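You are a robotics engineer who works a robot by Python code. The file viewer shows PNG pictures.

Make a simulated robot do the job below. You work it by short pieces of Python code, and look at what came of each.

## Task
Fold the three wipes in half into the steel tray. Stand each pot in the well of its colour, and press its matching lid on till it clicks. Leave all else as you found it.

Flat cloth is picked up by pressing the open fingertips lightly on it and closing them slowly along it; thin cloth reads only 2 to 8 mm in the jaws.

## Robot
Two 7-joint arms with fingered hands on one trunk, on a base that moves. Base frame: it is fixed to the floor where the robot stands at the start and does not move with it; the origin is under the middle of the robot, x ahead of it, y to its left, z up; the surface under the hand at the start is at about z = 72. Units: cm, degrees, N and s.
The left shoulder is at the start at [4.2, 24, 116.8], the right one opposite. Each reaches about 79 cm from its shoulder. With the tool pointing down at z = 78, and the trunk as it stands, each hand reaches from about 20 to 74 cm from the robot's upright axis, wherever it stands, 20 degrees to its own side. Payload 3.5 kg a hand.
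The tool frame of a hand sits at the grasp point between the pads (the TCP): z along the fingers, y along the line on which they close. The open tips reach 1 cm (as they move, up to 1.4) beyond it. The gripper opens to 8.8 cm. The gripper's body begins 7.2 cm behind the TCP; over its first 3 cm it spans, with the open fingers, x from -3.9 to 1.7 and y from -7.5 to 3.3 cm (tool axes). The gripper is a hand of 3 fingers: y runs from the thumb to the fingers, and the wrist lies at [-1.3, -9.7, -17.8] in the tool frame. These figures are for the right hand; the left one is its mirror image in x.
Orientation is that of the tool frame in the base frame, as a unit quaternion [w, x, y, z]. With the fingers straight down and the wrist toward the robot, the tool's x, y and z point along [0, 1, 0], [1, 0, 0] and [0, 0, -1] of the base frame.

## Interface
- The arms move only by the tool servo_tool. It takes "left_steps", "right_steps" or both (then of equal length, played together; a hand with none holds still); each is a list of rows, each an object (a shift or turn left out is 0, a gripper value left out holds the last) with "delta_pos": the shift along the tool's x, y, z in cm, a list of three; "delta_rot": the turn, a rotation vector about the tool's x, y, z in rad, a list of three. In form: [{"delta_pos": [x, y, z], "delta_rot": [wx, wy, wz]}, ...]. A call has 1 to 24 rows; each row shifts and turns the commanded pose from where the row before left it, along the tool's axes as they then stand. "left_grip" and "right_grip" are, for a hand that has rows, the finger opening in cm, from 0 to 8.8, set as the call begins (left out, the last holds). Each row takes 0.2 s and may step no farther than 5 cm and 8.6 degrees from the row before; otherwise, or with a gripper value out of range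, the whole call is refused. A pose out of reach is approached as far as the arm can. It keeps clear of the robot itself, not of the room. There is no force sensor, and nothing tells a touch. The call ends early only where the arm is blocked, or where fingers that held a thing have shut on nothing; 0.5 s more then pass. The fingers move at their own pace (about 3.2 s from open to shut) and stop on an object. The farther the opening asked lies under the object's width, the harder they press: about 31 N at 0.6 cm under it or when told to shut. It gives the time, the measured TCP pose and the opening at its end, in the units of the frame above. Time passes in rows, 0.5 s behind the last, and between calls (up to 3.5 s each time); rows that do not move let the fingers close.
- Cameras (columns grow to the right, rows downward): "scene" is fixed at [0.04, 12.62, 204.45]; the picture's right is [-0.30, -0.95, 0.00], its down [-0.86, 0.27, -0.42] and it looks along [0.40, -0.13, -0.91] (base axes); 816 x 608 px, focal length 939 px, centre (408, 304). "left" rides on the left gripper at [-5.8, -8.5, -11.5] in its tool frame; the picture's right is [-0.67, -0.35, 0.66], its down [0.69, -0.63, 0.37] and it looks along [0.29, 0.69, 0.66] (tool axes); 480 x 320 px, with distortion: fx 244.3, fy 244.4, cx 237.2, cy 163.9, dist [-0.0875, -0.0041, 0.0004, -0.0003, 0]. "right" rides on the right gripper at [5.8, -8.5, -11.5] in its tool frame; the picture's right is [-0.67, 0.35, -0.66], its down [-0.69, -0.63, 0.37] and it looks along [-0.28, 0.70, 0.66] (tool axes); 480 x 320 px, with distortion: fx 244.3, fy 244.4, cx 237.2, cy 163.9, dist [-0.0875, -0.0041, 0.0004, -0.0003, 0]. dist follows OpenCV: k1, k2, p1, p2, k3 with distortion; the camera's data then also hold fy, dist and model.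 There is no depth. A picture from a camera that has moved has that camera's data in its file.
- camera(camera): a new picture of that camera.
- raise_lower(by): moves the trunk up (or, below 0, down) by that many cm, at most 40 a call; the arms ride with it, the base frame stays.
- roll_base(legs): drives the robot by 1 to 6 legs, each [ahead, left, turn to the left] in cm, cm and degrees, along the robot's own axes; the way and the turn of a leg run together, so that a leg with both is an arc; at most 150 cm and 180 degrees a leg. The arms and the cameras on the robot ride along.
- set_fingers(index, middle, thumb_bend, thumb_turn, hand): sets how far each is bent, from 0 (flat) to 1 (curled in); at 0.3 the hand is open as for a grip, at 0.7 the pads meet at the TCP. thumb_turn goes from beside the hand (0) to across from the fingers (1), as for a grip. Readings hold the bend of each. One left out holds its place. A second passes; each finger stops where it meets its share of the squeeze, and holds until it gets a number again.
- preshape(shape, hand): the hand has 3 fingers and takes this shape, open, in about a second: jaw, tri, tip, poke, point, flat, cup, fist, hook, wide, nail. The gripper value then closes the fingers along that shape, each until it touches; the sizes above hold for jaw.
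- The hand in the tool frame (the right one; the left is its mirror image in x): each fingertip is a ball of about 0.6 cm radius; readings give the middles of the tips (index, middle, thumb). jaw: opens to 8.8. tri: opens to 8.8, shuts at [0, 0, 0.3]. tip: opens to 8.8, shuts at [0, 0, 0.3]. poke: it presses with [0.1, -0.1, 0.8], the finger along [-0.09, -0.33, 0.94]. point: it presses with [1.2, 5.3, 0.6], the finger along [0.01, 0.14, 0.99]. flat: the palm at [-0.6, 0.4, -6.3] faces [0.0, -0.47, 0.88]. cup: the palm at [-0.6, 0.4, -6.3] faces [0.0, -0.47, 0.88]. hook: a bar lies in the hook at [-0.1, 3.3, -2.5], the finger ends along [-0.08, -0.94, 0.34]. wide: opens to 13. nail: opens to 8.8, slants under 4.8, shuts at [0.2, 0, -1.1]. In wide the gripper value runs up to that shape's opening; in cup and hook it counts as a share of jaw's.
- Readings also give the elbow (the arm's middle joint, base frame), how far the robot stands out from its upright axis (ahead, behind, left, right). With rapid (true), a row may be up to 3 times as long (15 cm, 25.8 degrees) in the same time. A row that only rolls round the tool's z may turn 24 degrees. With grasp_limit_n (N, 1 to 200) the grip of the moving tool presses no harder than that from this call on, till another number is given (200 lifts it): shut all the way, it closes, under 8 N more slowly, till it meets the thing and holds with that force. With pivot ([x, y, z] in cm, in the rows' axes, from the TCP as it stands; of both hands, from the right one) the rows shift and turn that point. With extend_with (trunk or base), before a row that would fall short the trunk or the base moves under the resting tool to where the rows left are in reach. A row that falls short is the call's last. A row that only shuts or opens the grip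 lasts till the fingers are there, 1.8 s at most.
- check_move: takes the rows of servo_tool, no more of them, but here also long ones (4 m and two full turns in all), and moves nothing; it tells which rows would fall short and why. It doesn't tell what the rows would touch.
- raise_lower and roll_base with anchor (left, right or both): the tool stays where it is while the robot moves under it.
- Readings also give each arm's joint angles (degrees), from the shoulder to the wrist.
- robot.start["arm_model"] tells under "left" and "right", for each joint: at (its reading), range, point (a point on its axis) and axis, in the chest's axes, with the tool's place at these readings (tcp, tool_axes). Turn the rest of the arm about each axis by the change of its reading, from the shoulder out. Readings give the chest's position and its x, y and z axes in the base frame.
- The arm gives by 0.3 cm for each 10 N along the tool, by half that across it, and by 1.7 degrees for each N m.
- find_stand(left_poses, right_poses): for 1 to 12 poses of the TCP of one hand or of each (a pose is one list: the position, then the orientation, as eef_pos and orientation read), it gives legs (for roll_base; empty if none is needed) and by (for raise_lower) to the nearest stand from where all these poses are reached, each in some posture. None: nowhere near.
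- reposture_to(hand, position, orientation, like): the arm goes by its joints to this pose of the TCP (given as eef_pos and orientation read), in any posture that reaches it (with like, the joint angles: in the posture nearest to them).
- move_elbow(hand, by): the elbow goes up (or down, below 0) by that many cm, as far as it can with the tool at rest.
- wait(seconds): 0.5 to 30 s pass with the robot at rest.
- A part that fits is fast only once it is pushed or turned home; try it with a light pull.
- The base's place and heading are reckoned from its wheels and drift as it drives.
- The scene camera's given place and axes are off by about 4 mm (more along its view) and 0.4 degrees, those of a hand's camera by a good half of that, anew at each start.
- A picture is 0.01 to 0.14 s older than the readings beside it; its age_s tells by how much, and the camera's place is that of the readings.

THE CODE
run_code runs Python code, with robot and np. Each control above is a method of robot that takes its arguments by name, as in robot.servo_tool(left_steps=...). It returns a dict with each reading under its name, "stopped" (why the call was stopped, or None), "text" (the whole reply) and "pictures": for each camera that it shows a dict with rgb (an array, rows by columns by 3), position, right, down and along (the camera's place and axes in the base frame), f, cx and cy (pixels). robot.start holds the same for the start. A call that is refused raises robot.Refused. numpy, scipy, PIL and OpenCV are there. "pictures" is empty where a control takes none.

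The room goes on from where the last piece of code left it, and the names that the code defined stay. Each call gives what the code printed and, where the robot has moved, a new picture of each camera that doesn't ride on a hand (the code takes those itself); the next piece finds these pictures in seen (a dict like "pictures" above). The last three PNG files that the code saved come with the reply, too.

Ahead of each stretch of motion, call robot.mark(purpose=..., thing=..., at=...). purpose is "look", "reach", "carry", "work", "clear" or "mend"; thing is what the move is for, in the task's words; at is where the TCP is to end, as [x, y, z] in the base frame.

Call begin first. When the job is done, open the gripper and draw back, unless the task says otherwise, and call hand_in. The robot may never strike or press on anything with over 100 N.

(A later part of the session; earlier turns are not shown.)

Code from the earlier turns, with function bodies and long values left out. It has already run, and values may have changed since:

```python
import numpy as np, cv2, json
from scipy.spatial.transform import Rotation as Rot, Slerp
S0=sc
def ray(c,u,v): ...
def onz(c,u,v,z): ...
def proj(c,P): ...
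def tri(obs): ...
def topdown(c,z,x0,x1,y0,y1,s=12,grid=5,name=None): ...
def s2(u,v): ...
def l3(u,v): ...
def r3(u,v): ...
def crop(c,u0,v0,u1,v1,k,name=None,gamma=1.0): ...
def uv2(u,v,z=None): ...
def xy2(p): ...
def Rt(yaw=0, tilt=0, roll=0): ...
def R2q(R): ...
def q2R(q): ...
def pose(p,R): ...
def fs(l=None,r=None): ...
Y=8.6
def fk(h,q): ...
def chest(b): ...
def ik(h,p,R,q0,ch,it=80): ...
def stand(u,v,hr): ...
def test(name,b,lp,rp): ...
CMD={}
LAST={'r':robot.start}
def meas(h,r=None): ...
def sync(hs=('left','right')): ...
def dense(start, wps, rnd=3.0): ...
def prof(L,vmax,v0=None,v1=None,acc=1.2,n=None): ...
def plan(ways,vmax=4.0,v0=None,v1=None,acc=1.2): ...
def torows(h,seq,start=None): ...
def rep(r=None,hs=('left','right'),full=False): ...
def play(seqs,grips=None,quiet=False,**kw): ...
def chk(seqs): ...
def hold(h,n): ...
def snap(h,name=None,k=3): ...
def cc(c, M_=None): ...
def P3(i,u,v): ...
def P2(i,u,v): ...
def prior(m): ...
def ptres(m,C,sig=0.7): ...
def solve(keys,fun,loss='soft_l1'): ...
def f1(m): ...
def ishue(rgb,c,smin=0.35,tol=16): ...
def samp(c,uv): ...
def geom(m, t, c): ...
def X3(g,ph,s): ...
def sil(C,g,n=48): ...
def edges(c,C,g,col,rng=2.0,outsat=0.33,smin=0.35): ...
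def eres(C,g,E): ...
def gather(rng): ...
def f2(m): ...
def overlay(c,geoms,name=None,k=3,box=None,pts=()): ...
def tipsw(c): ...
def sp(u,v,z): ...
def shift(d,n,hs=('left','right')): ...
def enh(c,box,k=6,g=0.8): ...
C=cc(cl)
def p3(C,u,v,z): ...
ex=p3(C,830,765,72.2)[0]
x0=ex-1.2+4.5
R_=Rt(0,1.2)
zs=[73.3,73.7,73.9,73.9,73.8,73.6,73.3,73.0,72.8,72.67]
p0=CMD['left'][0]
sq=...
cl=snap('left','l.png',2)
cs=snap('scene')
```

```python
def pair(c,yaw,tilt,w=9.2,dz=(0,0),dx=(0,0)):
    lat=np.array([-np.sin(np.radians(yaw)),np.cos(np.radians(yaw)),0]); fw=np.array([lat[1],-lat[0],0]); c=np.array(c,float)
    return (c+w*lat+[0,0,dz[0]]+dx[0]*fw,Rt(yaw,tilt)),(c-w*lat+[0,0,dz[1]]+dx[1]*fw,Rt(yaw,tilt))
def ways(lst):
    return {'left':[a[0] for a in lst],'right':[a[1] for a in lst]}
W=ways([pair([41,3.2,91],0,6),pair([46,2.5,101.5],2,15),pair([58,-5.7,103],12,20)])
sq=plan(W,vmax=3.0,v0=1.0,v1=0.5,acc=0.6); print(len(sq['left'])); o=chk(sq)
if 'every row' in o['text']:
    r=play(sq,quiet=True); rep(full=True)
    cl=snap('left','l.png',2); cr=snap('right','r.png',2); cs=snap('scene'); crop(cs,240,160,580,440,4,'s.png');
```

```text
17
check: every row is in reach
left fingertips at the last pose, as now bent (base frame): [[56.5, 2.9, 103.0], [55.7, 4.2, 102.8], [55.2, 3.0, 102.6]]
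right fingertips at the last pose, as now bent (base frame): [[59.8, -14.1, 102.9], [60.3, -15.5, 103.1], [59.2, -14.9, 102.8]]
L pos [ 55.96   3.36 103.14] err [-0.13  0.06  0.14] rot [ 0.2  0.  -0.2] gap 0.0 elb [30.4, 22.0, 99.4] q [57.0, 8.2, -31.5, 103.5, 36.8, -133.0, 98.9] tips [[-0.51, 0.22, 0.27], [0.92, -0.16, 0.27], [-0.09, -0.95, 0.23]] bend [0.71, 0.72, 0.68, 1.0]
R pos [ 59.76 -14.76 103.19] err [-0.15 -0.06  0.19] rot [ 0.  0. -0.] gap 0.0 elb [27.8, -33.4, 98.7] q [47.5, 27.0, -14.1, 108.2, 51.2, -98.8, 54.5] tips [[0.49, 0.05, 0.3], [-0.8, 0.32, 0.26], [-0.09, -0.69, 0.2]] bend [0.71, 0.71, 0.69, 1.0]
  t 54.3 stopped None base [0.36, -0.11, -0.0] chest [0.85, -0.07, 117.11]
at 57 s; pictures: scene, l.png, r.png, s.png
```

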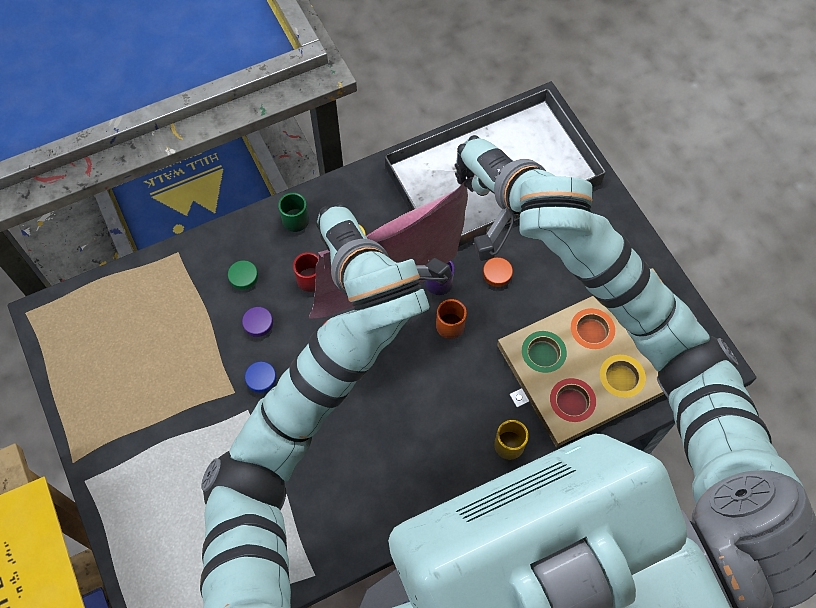

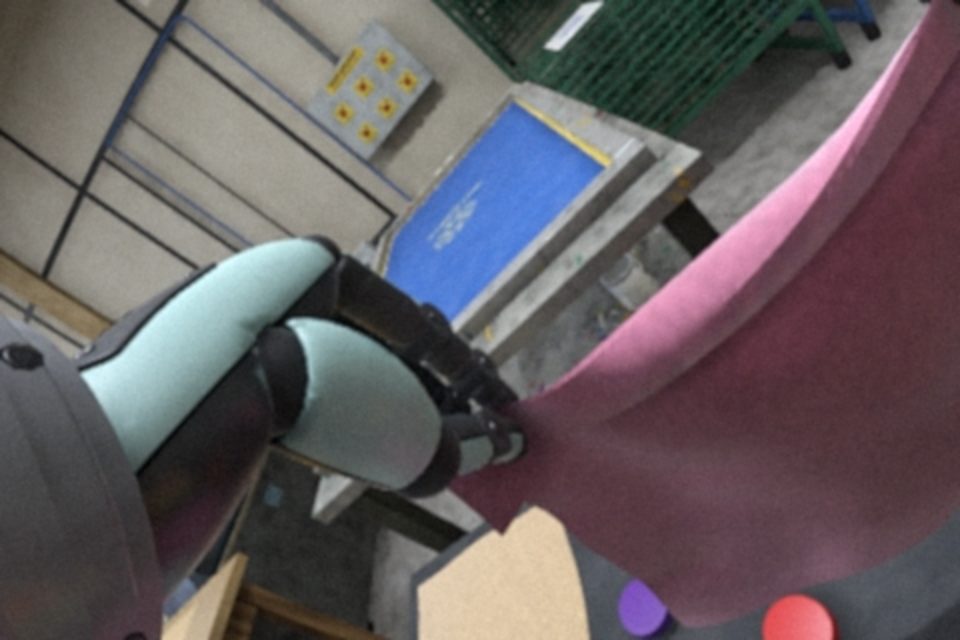

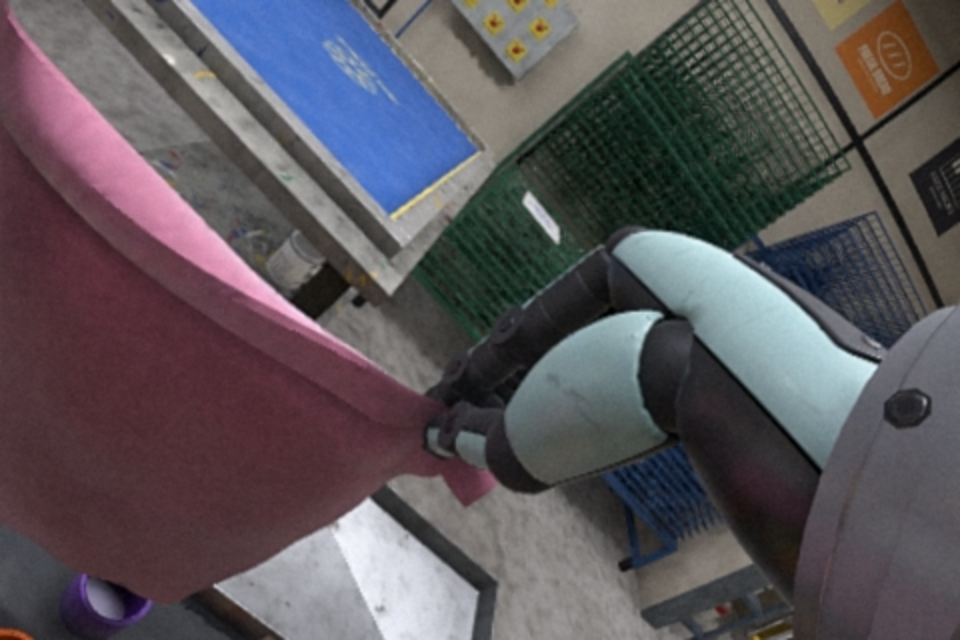

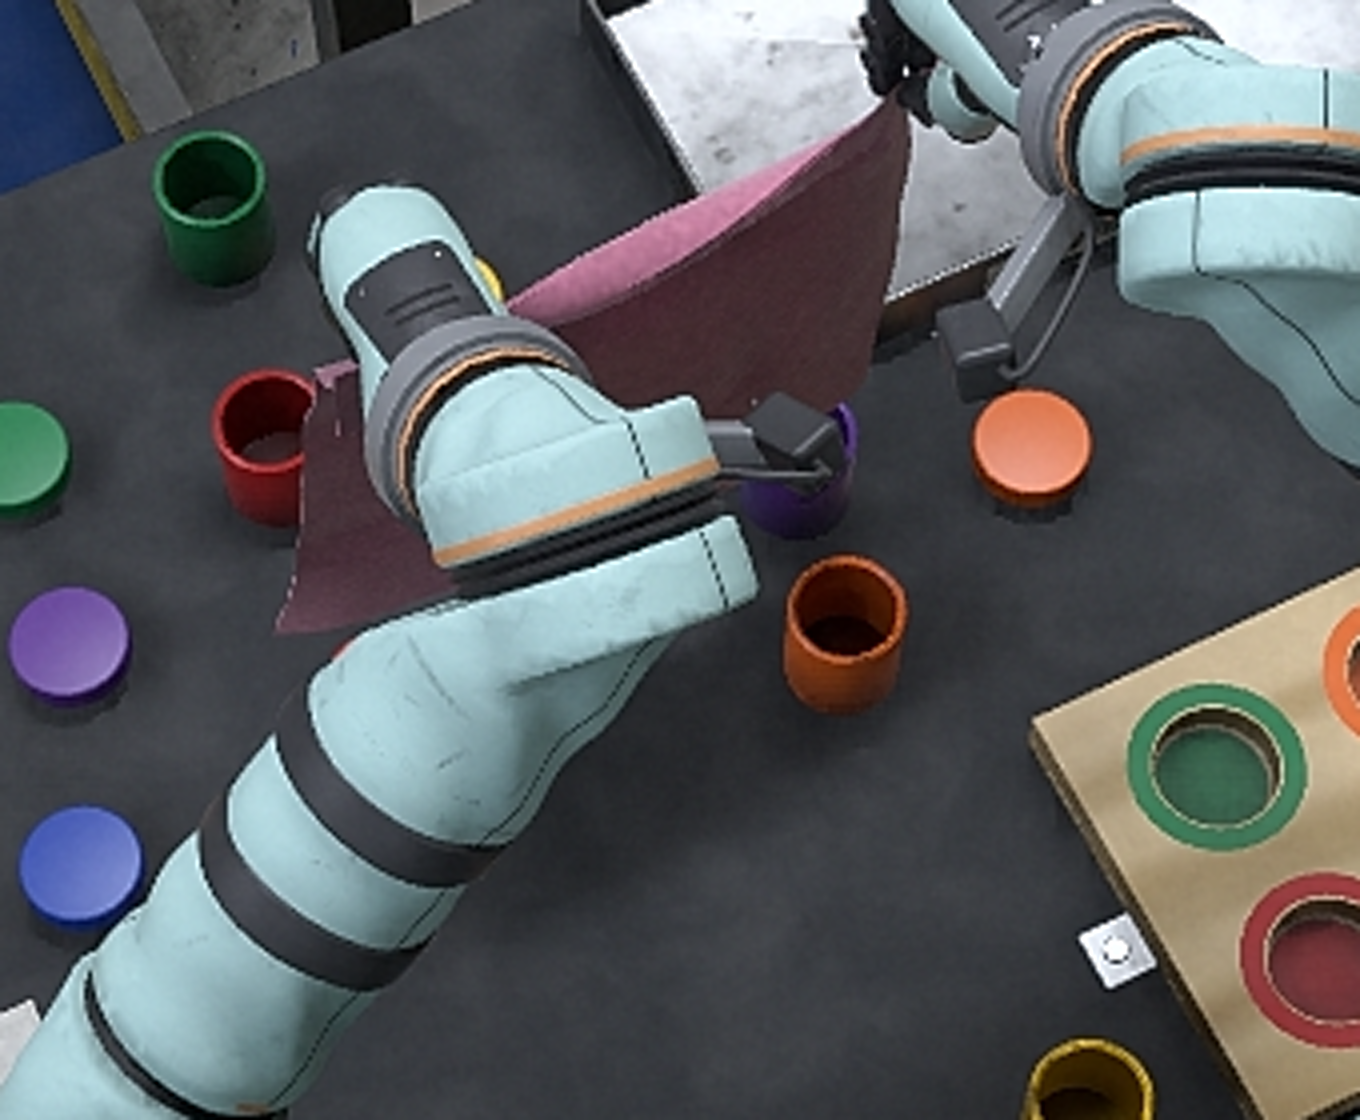

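```python
cl=snap('left','l.png',3); cr=snap('right','r.png',3); cs=snap('scene'); crop(cs,280,170,500,340,7,'s.png',0.7);
def K(c,u,v,k,o=(0,0)): return (cc(c),(u+.5)/k-.5+o[0],(v+.5)/k-.5+o[1])
for n,o in {'BL':[K(cs,277,632,4,(240,160)),K(cl,683,625,2)],'BR':[K(cs,866,388,4,(240,160)),K(cr,165,602,2)],'TL':[K(cs,316,372,4,(240,160)),K(cl,503,533,2)]}.items():
    print(n,*tri(o))
```

```text
BL [56.663206    8.76613799 82.64187318] [0.0, 0.0]
BR [ 60.53279375 -14.72520195  80.9457744 ] [0.17, 0.17]
TL [ 55.51731102   5.94355186 100.21814885] [1.1, 1.1]
at 57 s; pictures: l.png, r.png, s.png
```

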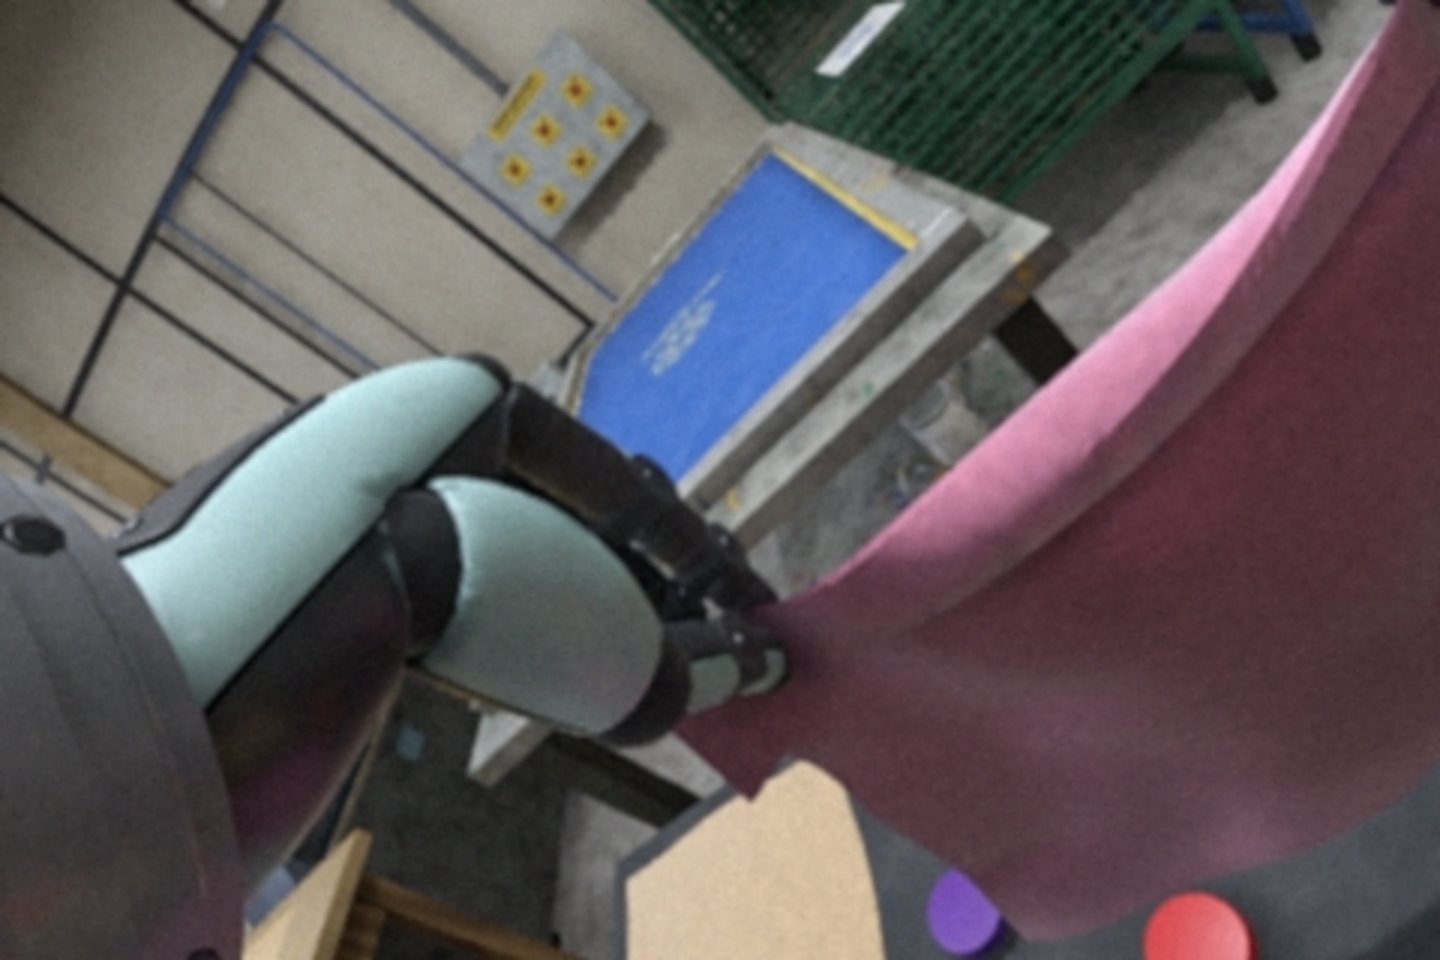

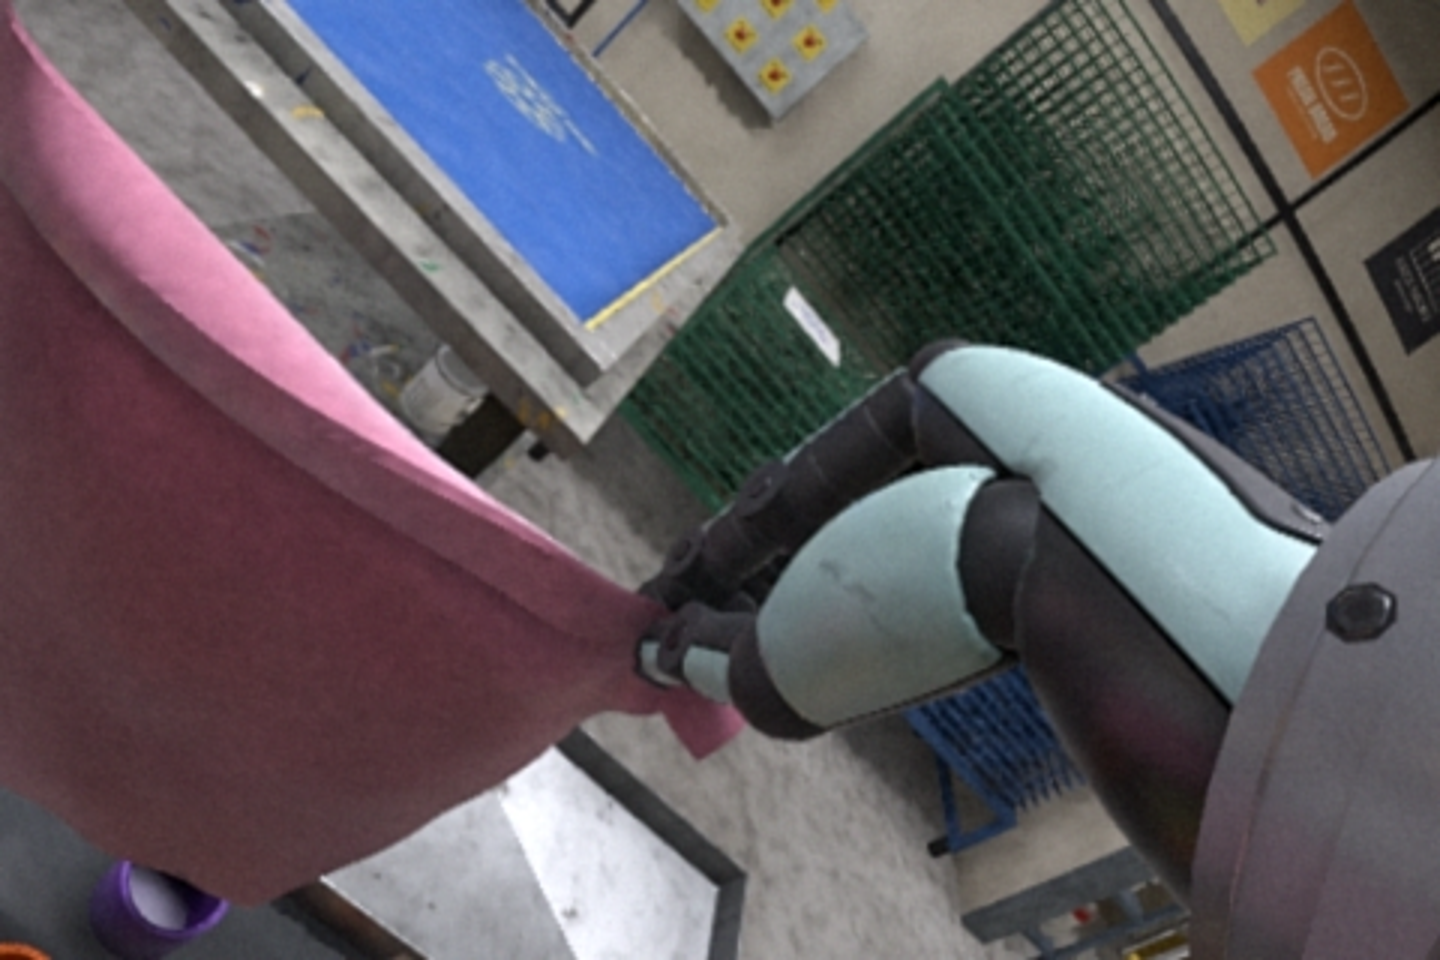

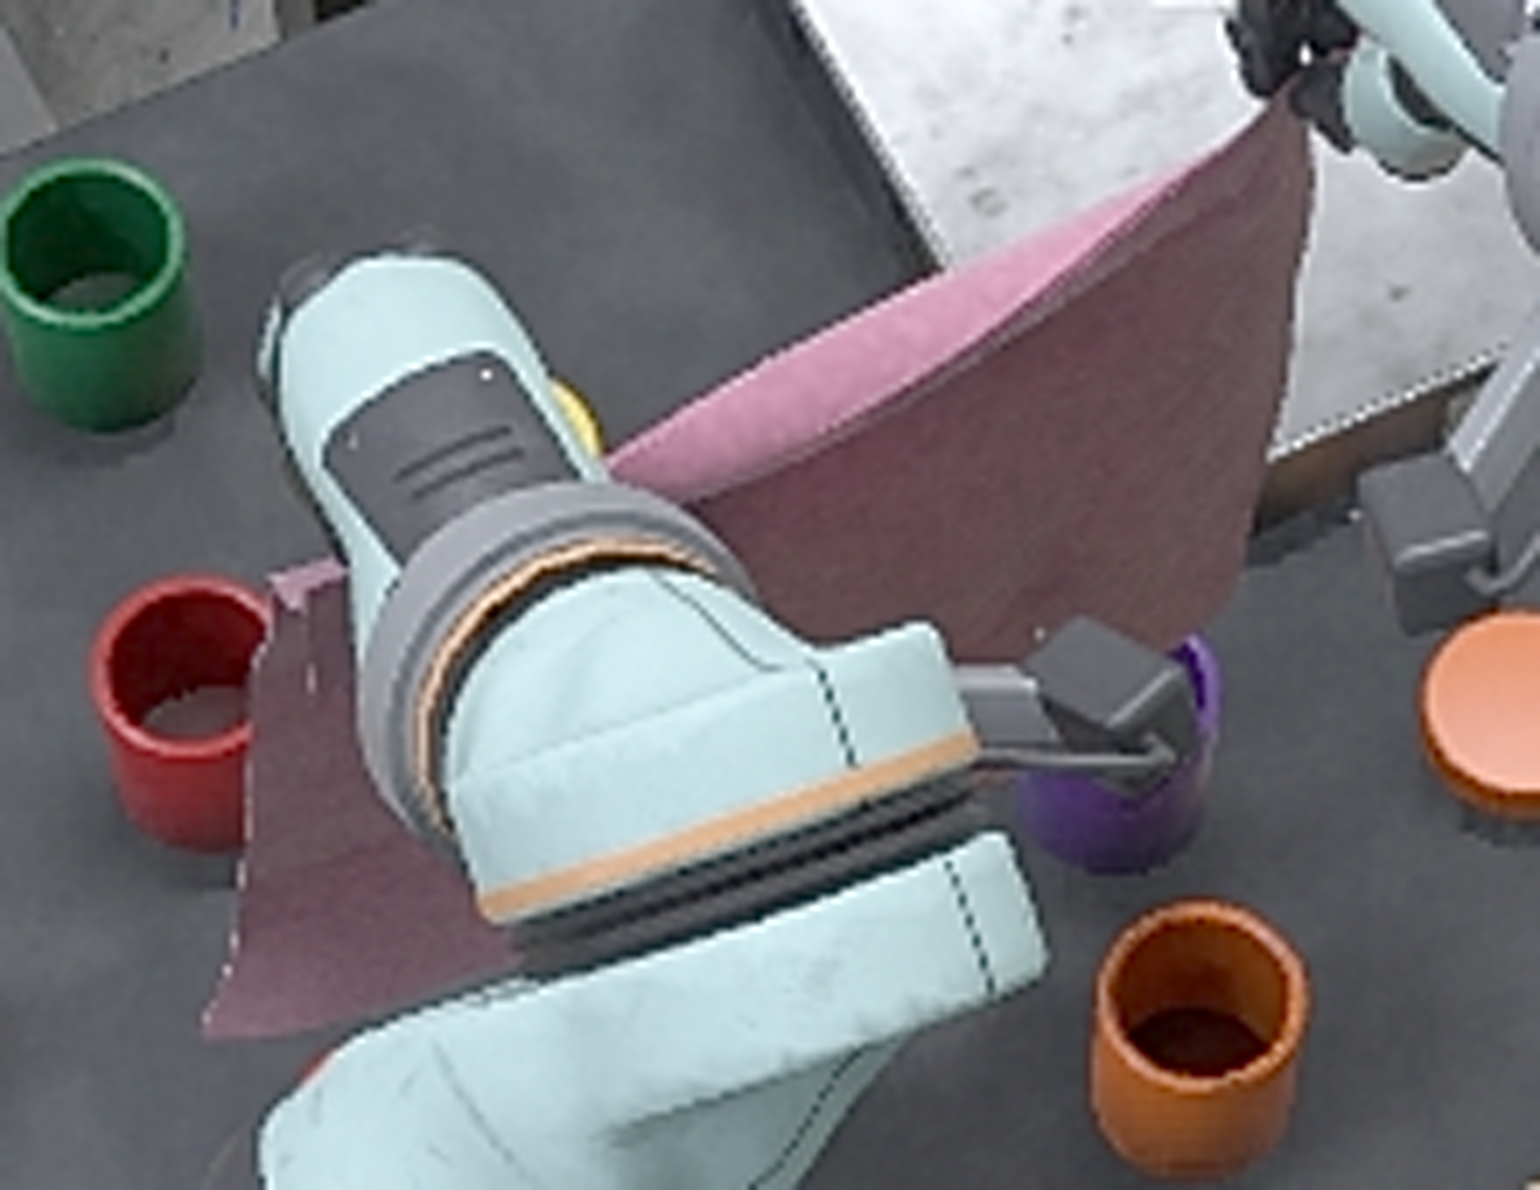

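```python
qL=LAST['r']['left_joint angles']; qR=LAST['r']['right_joint angles']
def pu(u,v,z,tilt,dz=(0,0),dx=(0,0),yaw=8.6,w=9.2): return pair(uv2(u,v,z),yaw,tilt,w,dz,dx)
lst=[pu(79,-39.3,100,25),pu(79,-39.3,94.5,25),pu(66,-39.3,81,15),pu(74.5,-39.3,74.3,0),pu(78.5,-39.3,80,10)]
for s in ((10,-21,-12),(11.5,-22,-12),(11.5,-22,-8)):
    test(str(s),stand(*s),[a[0] for a in lst],[a[1] for a in lst])
```

```text
(10, -21, -12)
  l e0.0 q[71, 17, -44, 69, 27, -90, 91] elb[48.0, -4.0, 107.0]
  l e0.0 q[68, 16, -48, 65, 22, -83, 94] elb[48.0, -4.0, 105.0]
  l e0.0 q[49, 13, -52, 80, 19, -94, 104] elb[42.0, -2.0, 96.0]
  l e0.0 q[72, -3, -53, 12, 35, -50, 74] elb[43.0, -14.0, 105.0]
  l e0.0 q[71, 5, -56, 29, 29, -57, 85] elb[46.0, -11.0, 105.0]
  r e0.0 q[62, 22, -20, 66, 37, -60, 35] elb[36.0, -56.0, 104.0]
  r e0.0 q[59, 20, -22, 62, 33, -51, 34] elb[35.0, -55.0, 102.0]
  r e0.0 q[34, 23, -24, 85, 29, -60, 40] elb[24.0, -57.0, 93.0]
  r e1.2 q[70, 13, -73, 17, 83, -32, 18] elb[38.0, -49.0, 104.0]
  r e0.3 q[75, 11, -72, 11, 87, -25, 10] elb[39.0, -48.0, 107.0]
(11.5, -22, -12)
  l e0.0 q[68, 19, -43, 76, 28, -94, 92] elb[50.0, -4.0, 105.0]
  l e0.0 q[65, 18, -47, 72, 23, -87, 95] elb[49.0, -4.0, 104.0]
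  l e0.0 q[46, 14, -52, 85, 19, -97, 105] elb[42.0, -2.0, 95.0]
  l e0.0 q[63, 6, -53, 38, 34, -65, 84] elb[46.0, -9.0, 101.0]
  l e0.0 q[66, 10, -54, 44, 27, -66, 89] elb[47.0, -8.0, 103.0]
  r e0.0 q[60, 22, -20, 72, 36, -64, 39] elb[36.0, -57.0, 103.0]
  r e0.0 q[56, 21, -23, 69, 31, -55, 37] elb[35.0, -56.0, 101.0]
  r e0.0 q[32, 23, -25, 89, 28, -62, 42] elb[25.0, -58.0, 93.0]
  r e0.0 q[61, 11, -30, 28, 43, -45, 21] elb[38.0, -51.0, 102.0]
  r e0.0 q[63, 13, -30, 34, 39, -41, 24] elb[38.0, -52.0, 102.0]
(11.5, -22, -8)
  l e0.0 q[72, 14, -46, 69, 28, -90, 92] elb[48.0, -4.0, 107.0]
  l e0.0 q[69, 13, -50, 66, 22, -83, 94] elb[48.0, -4.0, 105.0]
  l e0.0 q[49, 11, -55, 81, 19, -94, 104] elb[41.0, -2.0, 96.0]
  l e0.0 q[71, -4, -55, 18, 35, -53, 76] elb[44.0, -13.0, 104.0]
  l e0.0 q[71, 2, -58, 30, 29, -58, 85] elb[46.0, -10.0, 104.0]
  r e0.0 q[55, 26, -17, 78, 37, -68, 40] elb[37.0, -57.0, 101.0]
  r e0.0 q[51, 24, -19, 75, 32, -59, 39] elb[36.0, -57.0, 100.0]
  r e0.0 q[28, 26, -22, 93, 28, -63, 44] elb[25.0, -59.0, 92.0]
  r e0.0 q[54, 17, -27, 41, 41, -52, 27] elb[37.0, -53.0, 99.0]
  r e0.0 q[56, 19, -26, 46, 36, -47, 29] elb[38.0, -54.0, 100.0]
at 57 s; pictures: none, as the robot has not moved
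```

```python
def drive(b):
    x,y,h=LAST['r']['robot x, y, heading']; dh=b[2]-h; d=np.array(b[:2])-[x,y]
    a=np.radians(-(h+dh/2)); d=np.array([[np.cos(a),-np.sin(a)],[np.sin(a),np.cos(a)]])@d
    if abs(dh)>1e-3: d*=(np.radians(dh)/2)/np.sin(np.radians(dh)/2)
    leg=[round(float(d[0]),2),round(float(d[1]),2),round(float(dh),2)]; t0=LAST['r']['clock']
    r=robot.roll_base(legs=[leg]); LAST['r']=r; sync(); print('leg',leg,'aim',np.round(b,2),'took',round(r['clock']-t0,1)); rep(r); return r
TRAY=stand(11.5,-21.5,-11)
robot.mark(purpose='carry',thing='pink wipe',at=[float(a) for a in uv2(79,-30,96)])
r=drive(TRAY)
cl=snap('left','l.png',2); cr=snap('right','r.png',2); cs=snap('scene','s.png',2)
```

```text
leg [14.63, -19.13, -2.4] aim [ 14.59 -19.54  -2.4 ] took 7.6
L pos [ 62.    -5.76 103.13] err [0. 0. 0.] rot [0. 0. 0.] gap 0.0 elb [36.8, 13.3, 99.4]
R pos [ 65.45 -23.94 103.19] err [0. 0. 0.] rot [0. 0. 0.] gap 0.0 elb [33.2, -42.0, 98.7]
  t 61.9 stopped stopped in leg 1: the robot was blocked (the scanner: something stands in the base's way); the commanded pose is now the measured one base [5.68, -8.06, -0.9] chest [6.83, -8.11, 117.11]
at 62 s; pictures: scene, l.png, r.png, s.png
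```

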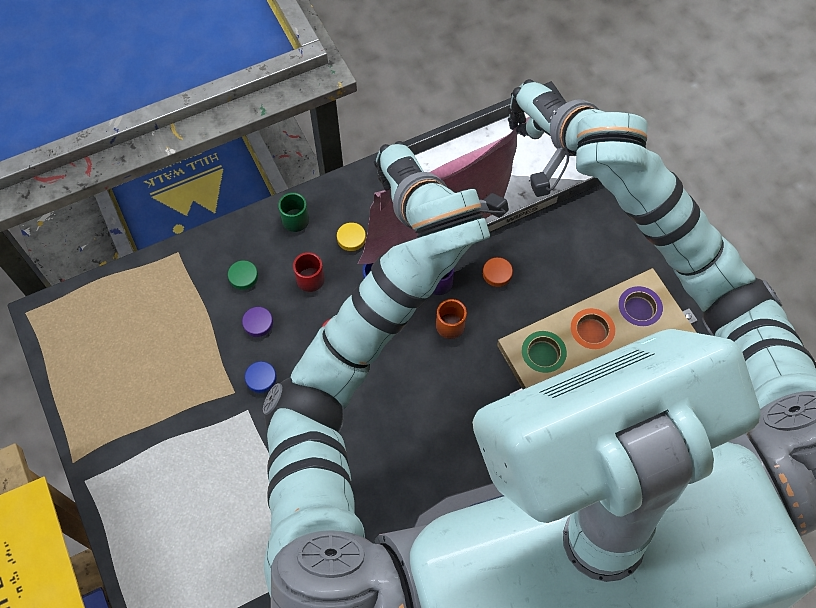

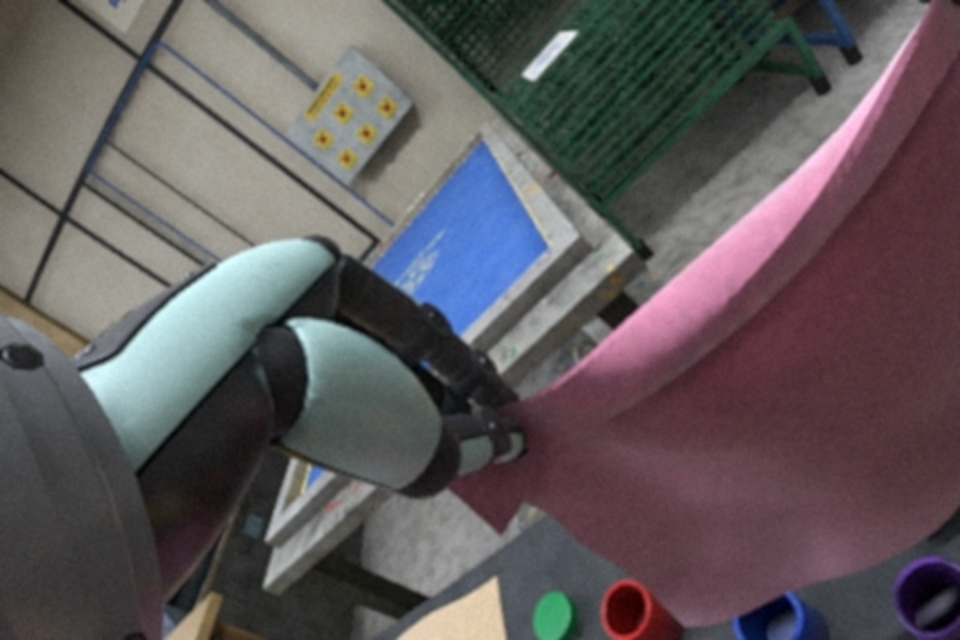

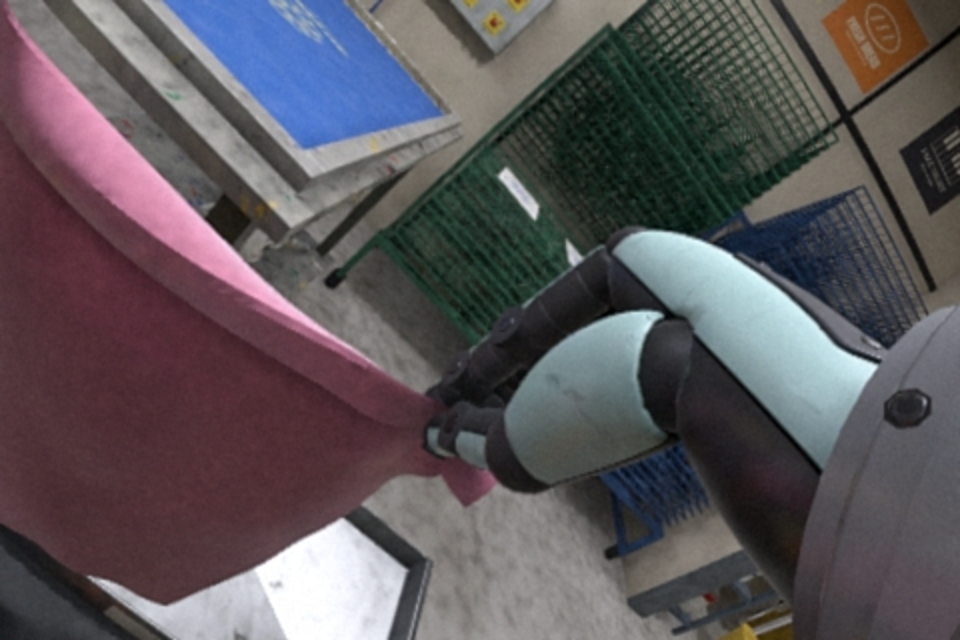

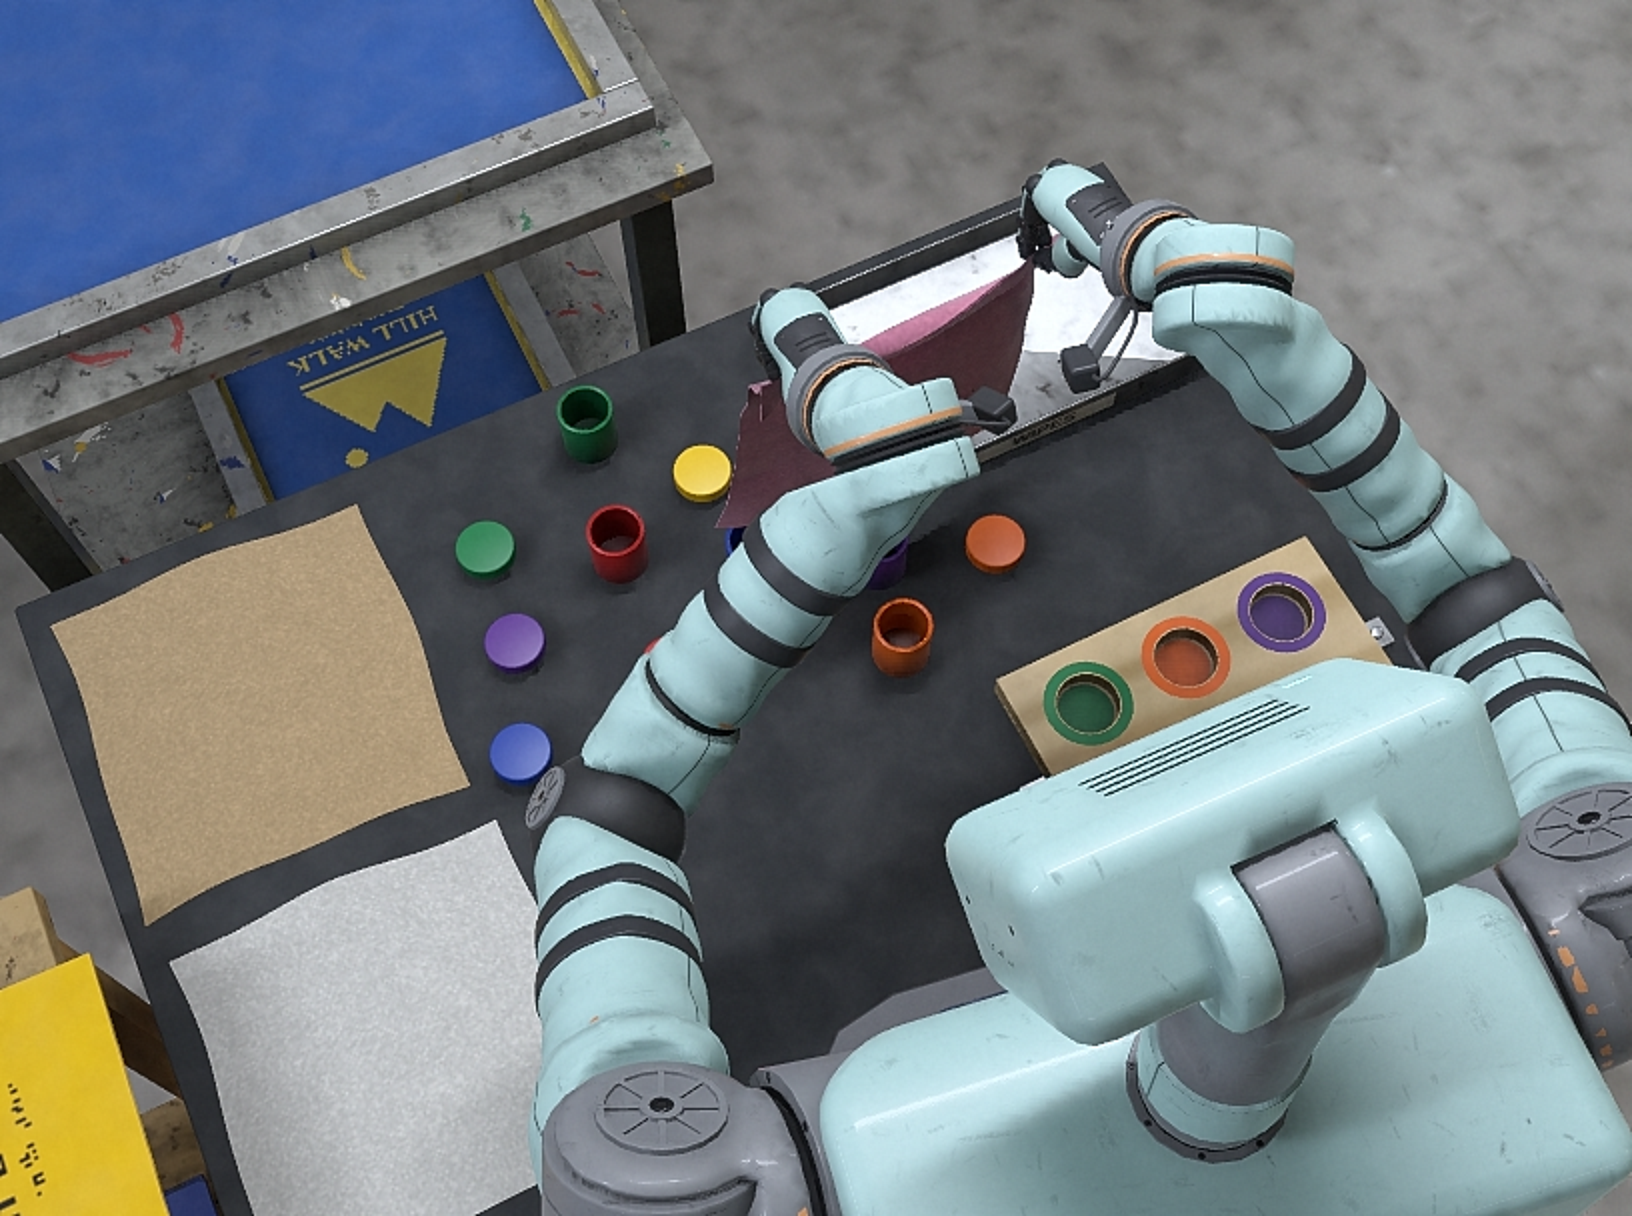

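```python
print(LAST['r']['text'])
def fs2(l,r_=None):
    kw={'left_poses':[pose(*a) for a in l]} if l else {}
    if r_: kw['right_poses']=[pose(*a) for a in r_]
    o=robot.find_stand(**kw); lg=o['legs']
    if lg is None or lg=='None': return 'none'
    x,y,h=LAST['r']['robot x, y, heading']; b=np.array([x,y])
    for a in lg:
        c_,s_=np.cos(np.radians(h)),np.sin(np.radians(h)); b=b+np.array([[c_,-s_],[s_,c_]])@a[:2]; h+=a[2]
    return '%s by %s -> uv %s rel %.1f'%(lg,o['by'],xy2(b).round(1),h-8.6)
print('tray',fs2([a[0] for a in lst],[a[1] for a in lst]))
for z in (150,165,175,185):
    for x in (40,50,60,70):
        print(x,z,fs2(None,[([x,-32,z],Rt(0,100)),([x+10,-32,z-25],Rt(0,70))]))
```

```text
clock: 61.9
left_eef_pos: [62.0, -5.76, 103.13]
left_orientation: [0.109, 0.628, 0.759, 0.134]
left_finger_gap: 0.0
left_shape: jaw
left_bend: [0.71, 0.72, 0.68, 1.0]
left_fingertips: [[-0.51, 0.22, 0.27], [0.92, -0.16, 0.27], [-0.09, -0.95, 0.23]]
left_joint angles: [57.0, 8.1, -31.5, 103.5, 36.8, -133.0, 99.0]
left_elbow: [36.8, 13.3, 99.4]
right_eef_pos: [65.45, -23.94, 103.19]
right_orientation: [0.111, 0.627, 0.759, 0.134]
right_finger_gap: 0.0
right_shape: jaw
right_bend: [0.71, 0.71, 0.69, 1.0]
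right_fingertips: [[0.49, 0.05, 0.3], [-0.8, 0.32, 0.26], [-0.09, -0.69, 0.2]]
right_joint angles: [47.5, 27.0, -14.1, 108.2, 51.2, -98.8, 54.5]
right_elbow: [33.2, -42.0, 98.7]
trunk travel left (down, up): [-24.7, 20.7]
robot x, y, heading: [5.68, -8.06, -0.9]
stands out: [63.0, 26.0, 30.0, 40.0]
chest position: [6.83, -8.11, 117.11]
chest axes: [[0.9929, -0.0192, -0.1177], [0.0194, 0.9998, 0.0006], [0.1177, -0.0029, 0.993]]
stopped in leg 1: the robot was blocked (the scanner: something stands in the base's way); the commanded pose is now the measured one
tray [[7.5, -7.5, 0.0]] by -20.0 -> uv [ 10.6 -17.5] rel -9.5
40 150 [[-7.5, 0.0, 0.0]] by 0.0 -> uv [-3.  -7.6] rel -9.5
50 150 [] by 0.0 -> uv [ 4.4 -8.8] rel -9.5
60 150 [] by 0.0 -> uv [ 4.4 -8.8] rel -9.5
70 150 [] by 0.0 -> uv [ 4.4 -8.8] rel -9.5
40 165 [] by 0.0 -> uv [ 4.4 -8.8] rel -9.5
50 165 [] by 0.0 -> uv [ 4.4 -8.8] rel -9.5
60 165 [] by 0.0 -> uv [ 4.4 -8.8] rel -9.5
70 165 [[0.0, -7.5, 0.0], [0.0, 0.0, 15.0]] by 10.0 -> uv [  3.2 -16.2] rel 5.5
40 175 [] by 0.0 -> uv [ 4.4 -8.8] rel -9.5
50 175 [] by 10.0 -> uv [ 4.4 -8.8] rel -9.5
60 175 [] by 20.0 -> uv [ 4.4 -8.8] rel -9.5
70 175 [[0.0, -7.5, 0.0], [0.0, 0.0, 15.0]] by 20.0 -> uv [  3.2 -16.2] rel 5.5
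40 185 [] by 10.0 -> uv [ 4.4 -8.8] rel -9.5
50 185 [] by 20.0 -> uv [ 4.4 -8.8] rel -9.5
60 185 [[0.0, -7.5, 0.0], [0.0, 0.0, 15.0]] by 20.0 -> uv [  3.2 -16.2] rel 5.5
70 185 [[-7.5, -7.5, 0.0], [0.0, 0.0, 60.0]] by 20.0 -> uv [ -4.2 -15. ] rel 50.5
at 62 s; pictures: scene
```

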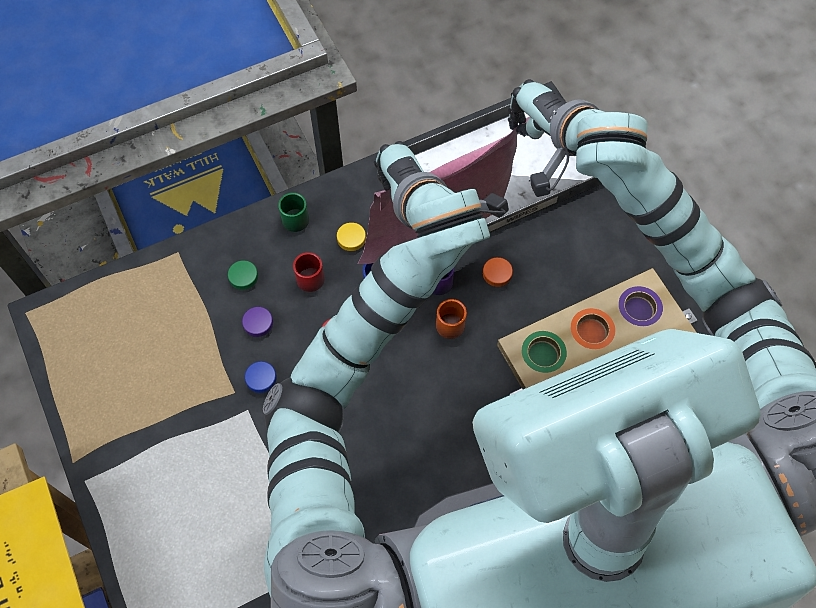

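```python
for x in (58,62,65,68,71,74,77,80,84):
    print(x,fs2([([x,2,73],Rt(0))],[([x,-18,73],Rt(0))]))
print()
for v in (-38,-45,-52,-60):
    for u in (45,55,62,68):
        print(u,v,fs2([(uv2(u,v+9,74),Rt(Y))],[(uv2(u,v-9,74),Rt(Y))]))
a=cc(S0); b=dict(cc(cs)); 
# chest plate corner in robot axes from two scene pictures
def torobot(C,base):
    Rz=Rot.from_euler('z',-base[2],degrees=True).as_matrix(); o=dict(C)
    o['position']=Rz@(np.array(C['position'])-[base[0],base[1],0])
    for k in('right','down','along'): o[k]=Rz@np.array(C[k])
    return o
print(tri([(torobot(a,[.36,-.11,0]),366.7,591.7),(torobot(b,[6.5,-8.1,-1.1]),445,498.5)]))
```

```text
58 [] by 0.0 -> uv [ 4.4 -8.8] rel -9.5
62 [] by -10.0 -> uv [ 4.4 -8.8] rel -9.5
65 [] by -10.0 -> uv [ 4.4 -8.8] rel -9.5
68 [] by -10.0 -> uv [ 4.4 -8.8] rel -9.5
71 [] by -20.0 -> uv [ 4.4 -8.8] rel -9.5
74 [] by -20.0 -> uv [ 4.4 -8.8] rel -9.5
77 [[7.5, 0.0, 0.0]] by -20.0 -> uv [ 11.8 -10.1] rel -9.5
80 [[7.5, 0.0, 0.0]] by -20.0 -> uv [ 11.8 -10.1] rel -9.5
84 [[7.5, 0.0, 0.0]] by -20.0 -> uv [ 11.8 -10.1] rel -9.5

45 -38 [] by -10.0 -> uv [ 4.4 -8.8] rel -9.5
55 -38 [] by -20.0 -> uv [ 4.4 -8.8] rel -9.5
62 -38 [[7.5, 0.0, 0.0]] by -20.0 -> uv [ 11.8 -10.1] rel -9.5
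68 -38 [[7.5, 0.0, 0.0]] by -20.0 -> uv [ 11.8 -10.1] rel -9.5
45 -45 [[0.0, -7.5, 0.0]] by -10.0 -> uv [  3.2 -16.2] rel -9.5
55 -45 [[0.0, -7.5, 0.0]] by -20.0 -> uv [  3.2 -16.2] rel -9.5
62 -45 [[7.5, -7.5, 0.0]] by -20.0 -> uv [ 10.6 -17.5] rel -9.5
68 -45 [[7.5, -7.5, 0.0]] by -20.0 -> uv [ 10.6 -17.5] rel -9.5
45 -52 [[0.0, -15.0, 0.0]] by -10.0 -> uv [  1.9 -23.6] rel -9.5
55 -52 [[0.0, -15.0, 0.0]] by -20.0 -> uv [  1.9 -23.6] rel -9.5
62 -52 [[7.5, -7.5, 0.0], [0.0, 0.0, -15.0]] by -20.0 -> uv [ 10.6 -17.5] rel -24.5
68 -52 [[7.5, -7.5, 0.0], [0.0, 0.0, -15.0]] by -20.0 -> uv [ 10.6 -17.5] rel -24.5
45 -60 [[0.0, -22.5, 0.0]] by -10.0 -> uv [  0.7 -31. ] rel -9.5
55 -60 [[0.0, -22.5, 0.0]] by -20.0 -> uv [  0.7 -31. ] rel -9.5
62 -60 [[0.0, -30.0, 0.0]] by -20.0 -> uv [ -0.5 -38.4] rel -9.5
68 -60 [[0.0, -37.5, 0.0]] by -20.0 -> uv [ -1.8 -45.8] rel -9.5
(array([ 11.16620802,  11.58402282, 122.85909206]), [0.54, 0.54])
at 62 s; pictures: scene
```

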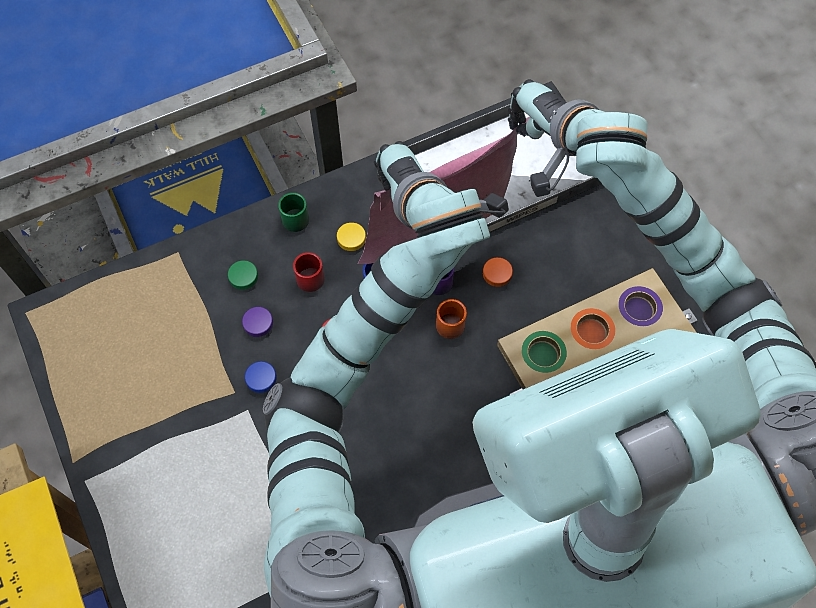

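```python
robot.mark(purpose='carry',thing='pink wipe',at=[float(a) for a in uv2(79,-30,96)])
r=drive(stand(2.8,-29,-8))
if not r['stopped']:
    r=robot.raise_lower(by=-12,anchor='both'); LAST['r']=r; print(r['text']); rep(); sync()
cl=snap('left','l.png',2); cr=snap('right','r.png',2); cs=snap('scene','s.png',2)
```

```text
leg [1.48, -20.19, 1.5] aim [  7.11 -28.26   0.6 ] took 2.0
L pos [ 63.18 -24.43 103.12] err [0. 0. 0.] rot [0. 0. 0.] gap 0.0 elb [37.5, -5.8, 99.4]
R pos [ 67.08 -42.52 103.16] err [0. 0. 0.] rot [0. 0. 0.] gap 0.0 elb [35.2, -61.2, 98.7]
  t 63.9 stopped None base [6.76, -27.97, 0.4] chest [8.08, -28.17, 117.11]
clock: 66.7
left_eef_pos: [63.18, -24.32, 103.22]
left_orientation: [0.108, 0.618, 0.767, 0.136]
left_finger_gap: 0.0
left_shape: jaw
left_bend: [0.71, 0.72, 0.68, 1.0]
left_fingertips: [[-0.51, 0.22, 0.27], [0.92, -0.16, 0.27], [-0.09, -0.95, 0.23]]
left_joint angles: [78.0, -11.6, -8.4, 109.7, 38.4, -164.5, 92.5]
left_elbow: [41.9, -17.6, 90.1]
right_eef_pos: [67.12, -42.43, 103.26]
right_orientation: [0.11, 0.618, 0.767, 0.136]
right_finger_gap: 0.0
right_shape: jaw
right_bend: [0.71, 0.71, 0.69, 1.0]
right_fingertips: [[0.49, 0.05, 0.3], [-0.8, 0.32, 0.26], [-0.09, -0.69, 0.2]]
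right_joint angles: [72.3, 31.3, -5.5, 116.1, 79.7, -135.1, 77.0]
right_elbow: [45.4, -59.9, 92.3]
trunk travel left (down, up): [-12.7, 32.7]
robot x, y, heading: [6.76, -27.95, 0.4]
stands out: [63.0, 26.0, 32.0, 39.0]
chest position: [13.1, -27.97, 104.1]
chest axes: [[0.9593, 0.0058, -0.2822], [-0.0057, 1.0, 0.0009], [0.2822, 0.0007, 0.9593]]
L pos [ 63.18 -24.32 103.22] err [0.   0.11 0.1 ] rot [-0.1 -0.1  0.1] gap 0.0 elb [41.9, -17.6, 90.1]
R pos [ 67.12 -42.43 103.26] err [0.04 0.09 0.1 ] rot [-0.1 -0.2 -0. ] gap 0.0 elb [45.4, -59.9, 92.3]
  t 66.7 stopped None base [6.76, -27.95, 0.4] chest [13.1, -27.97, 104.1]
at 67 s; pictures: scene, l.png, r.png, s.png
```

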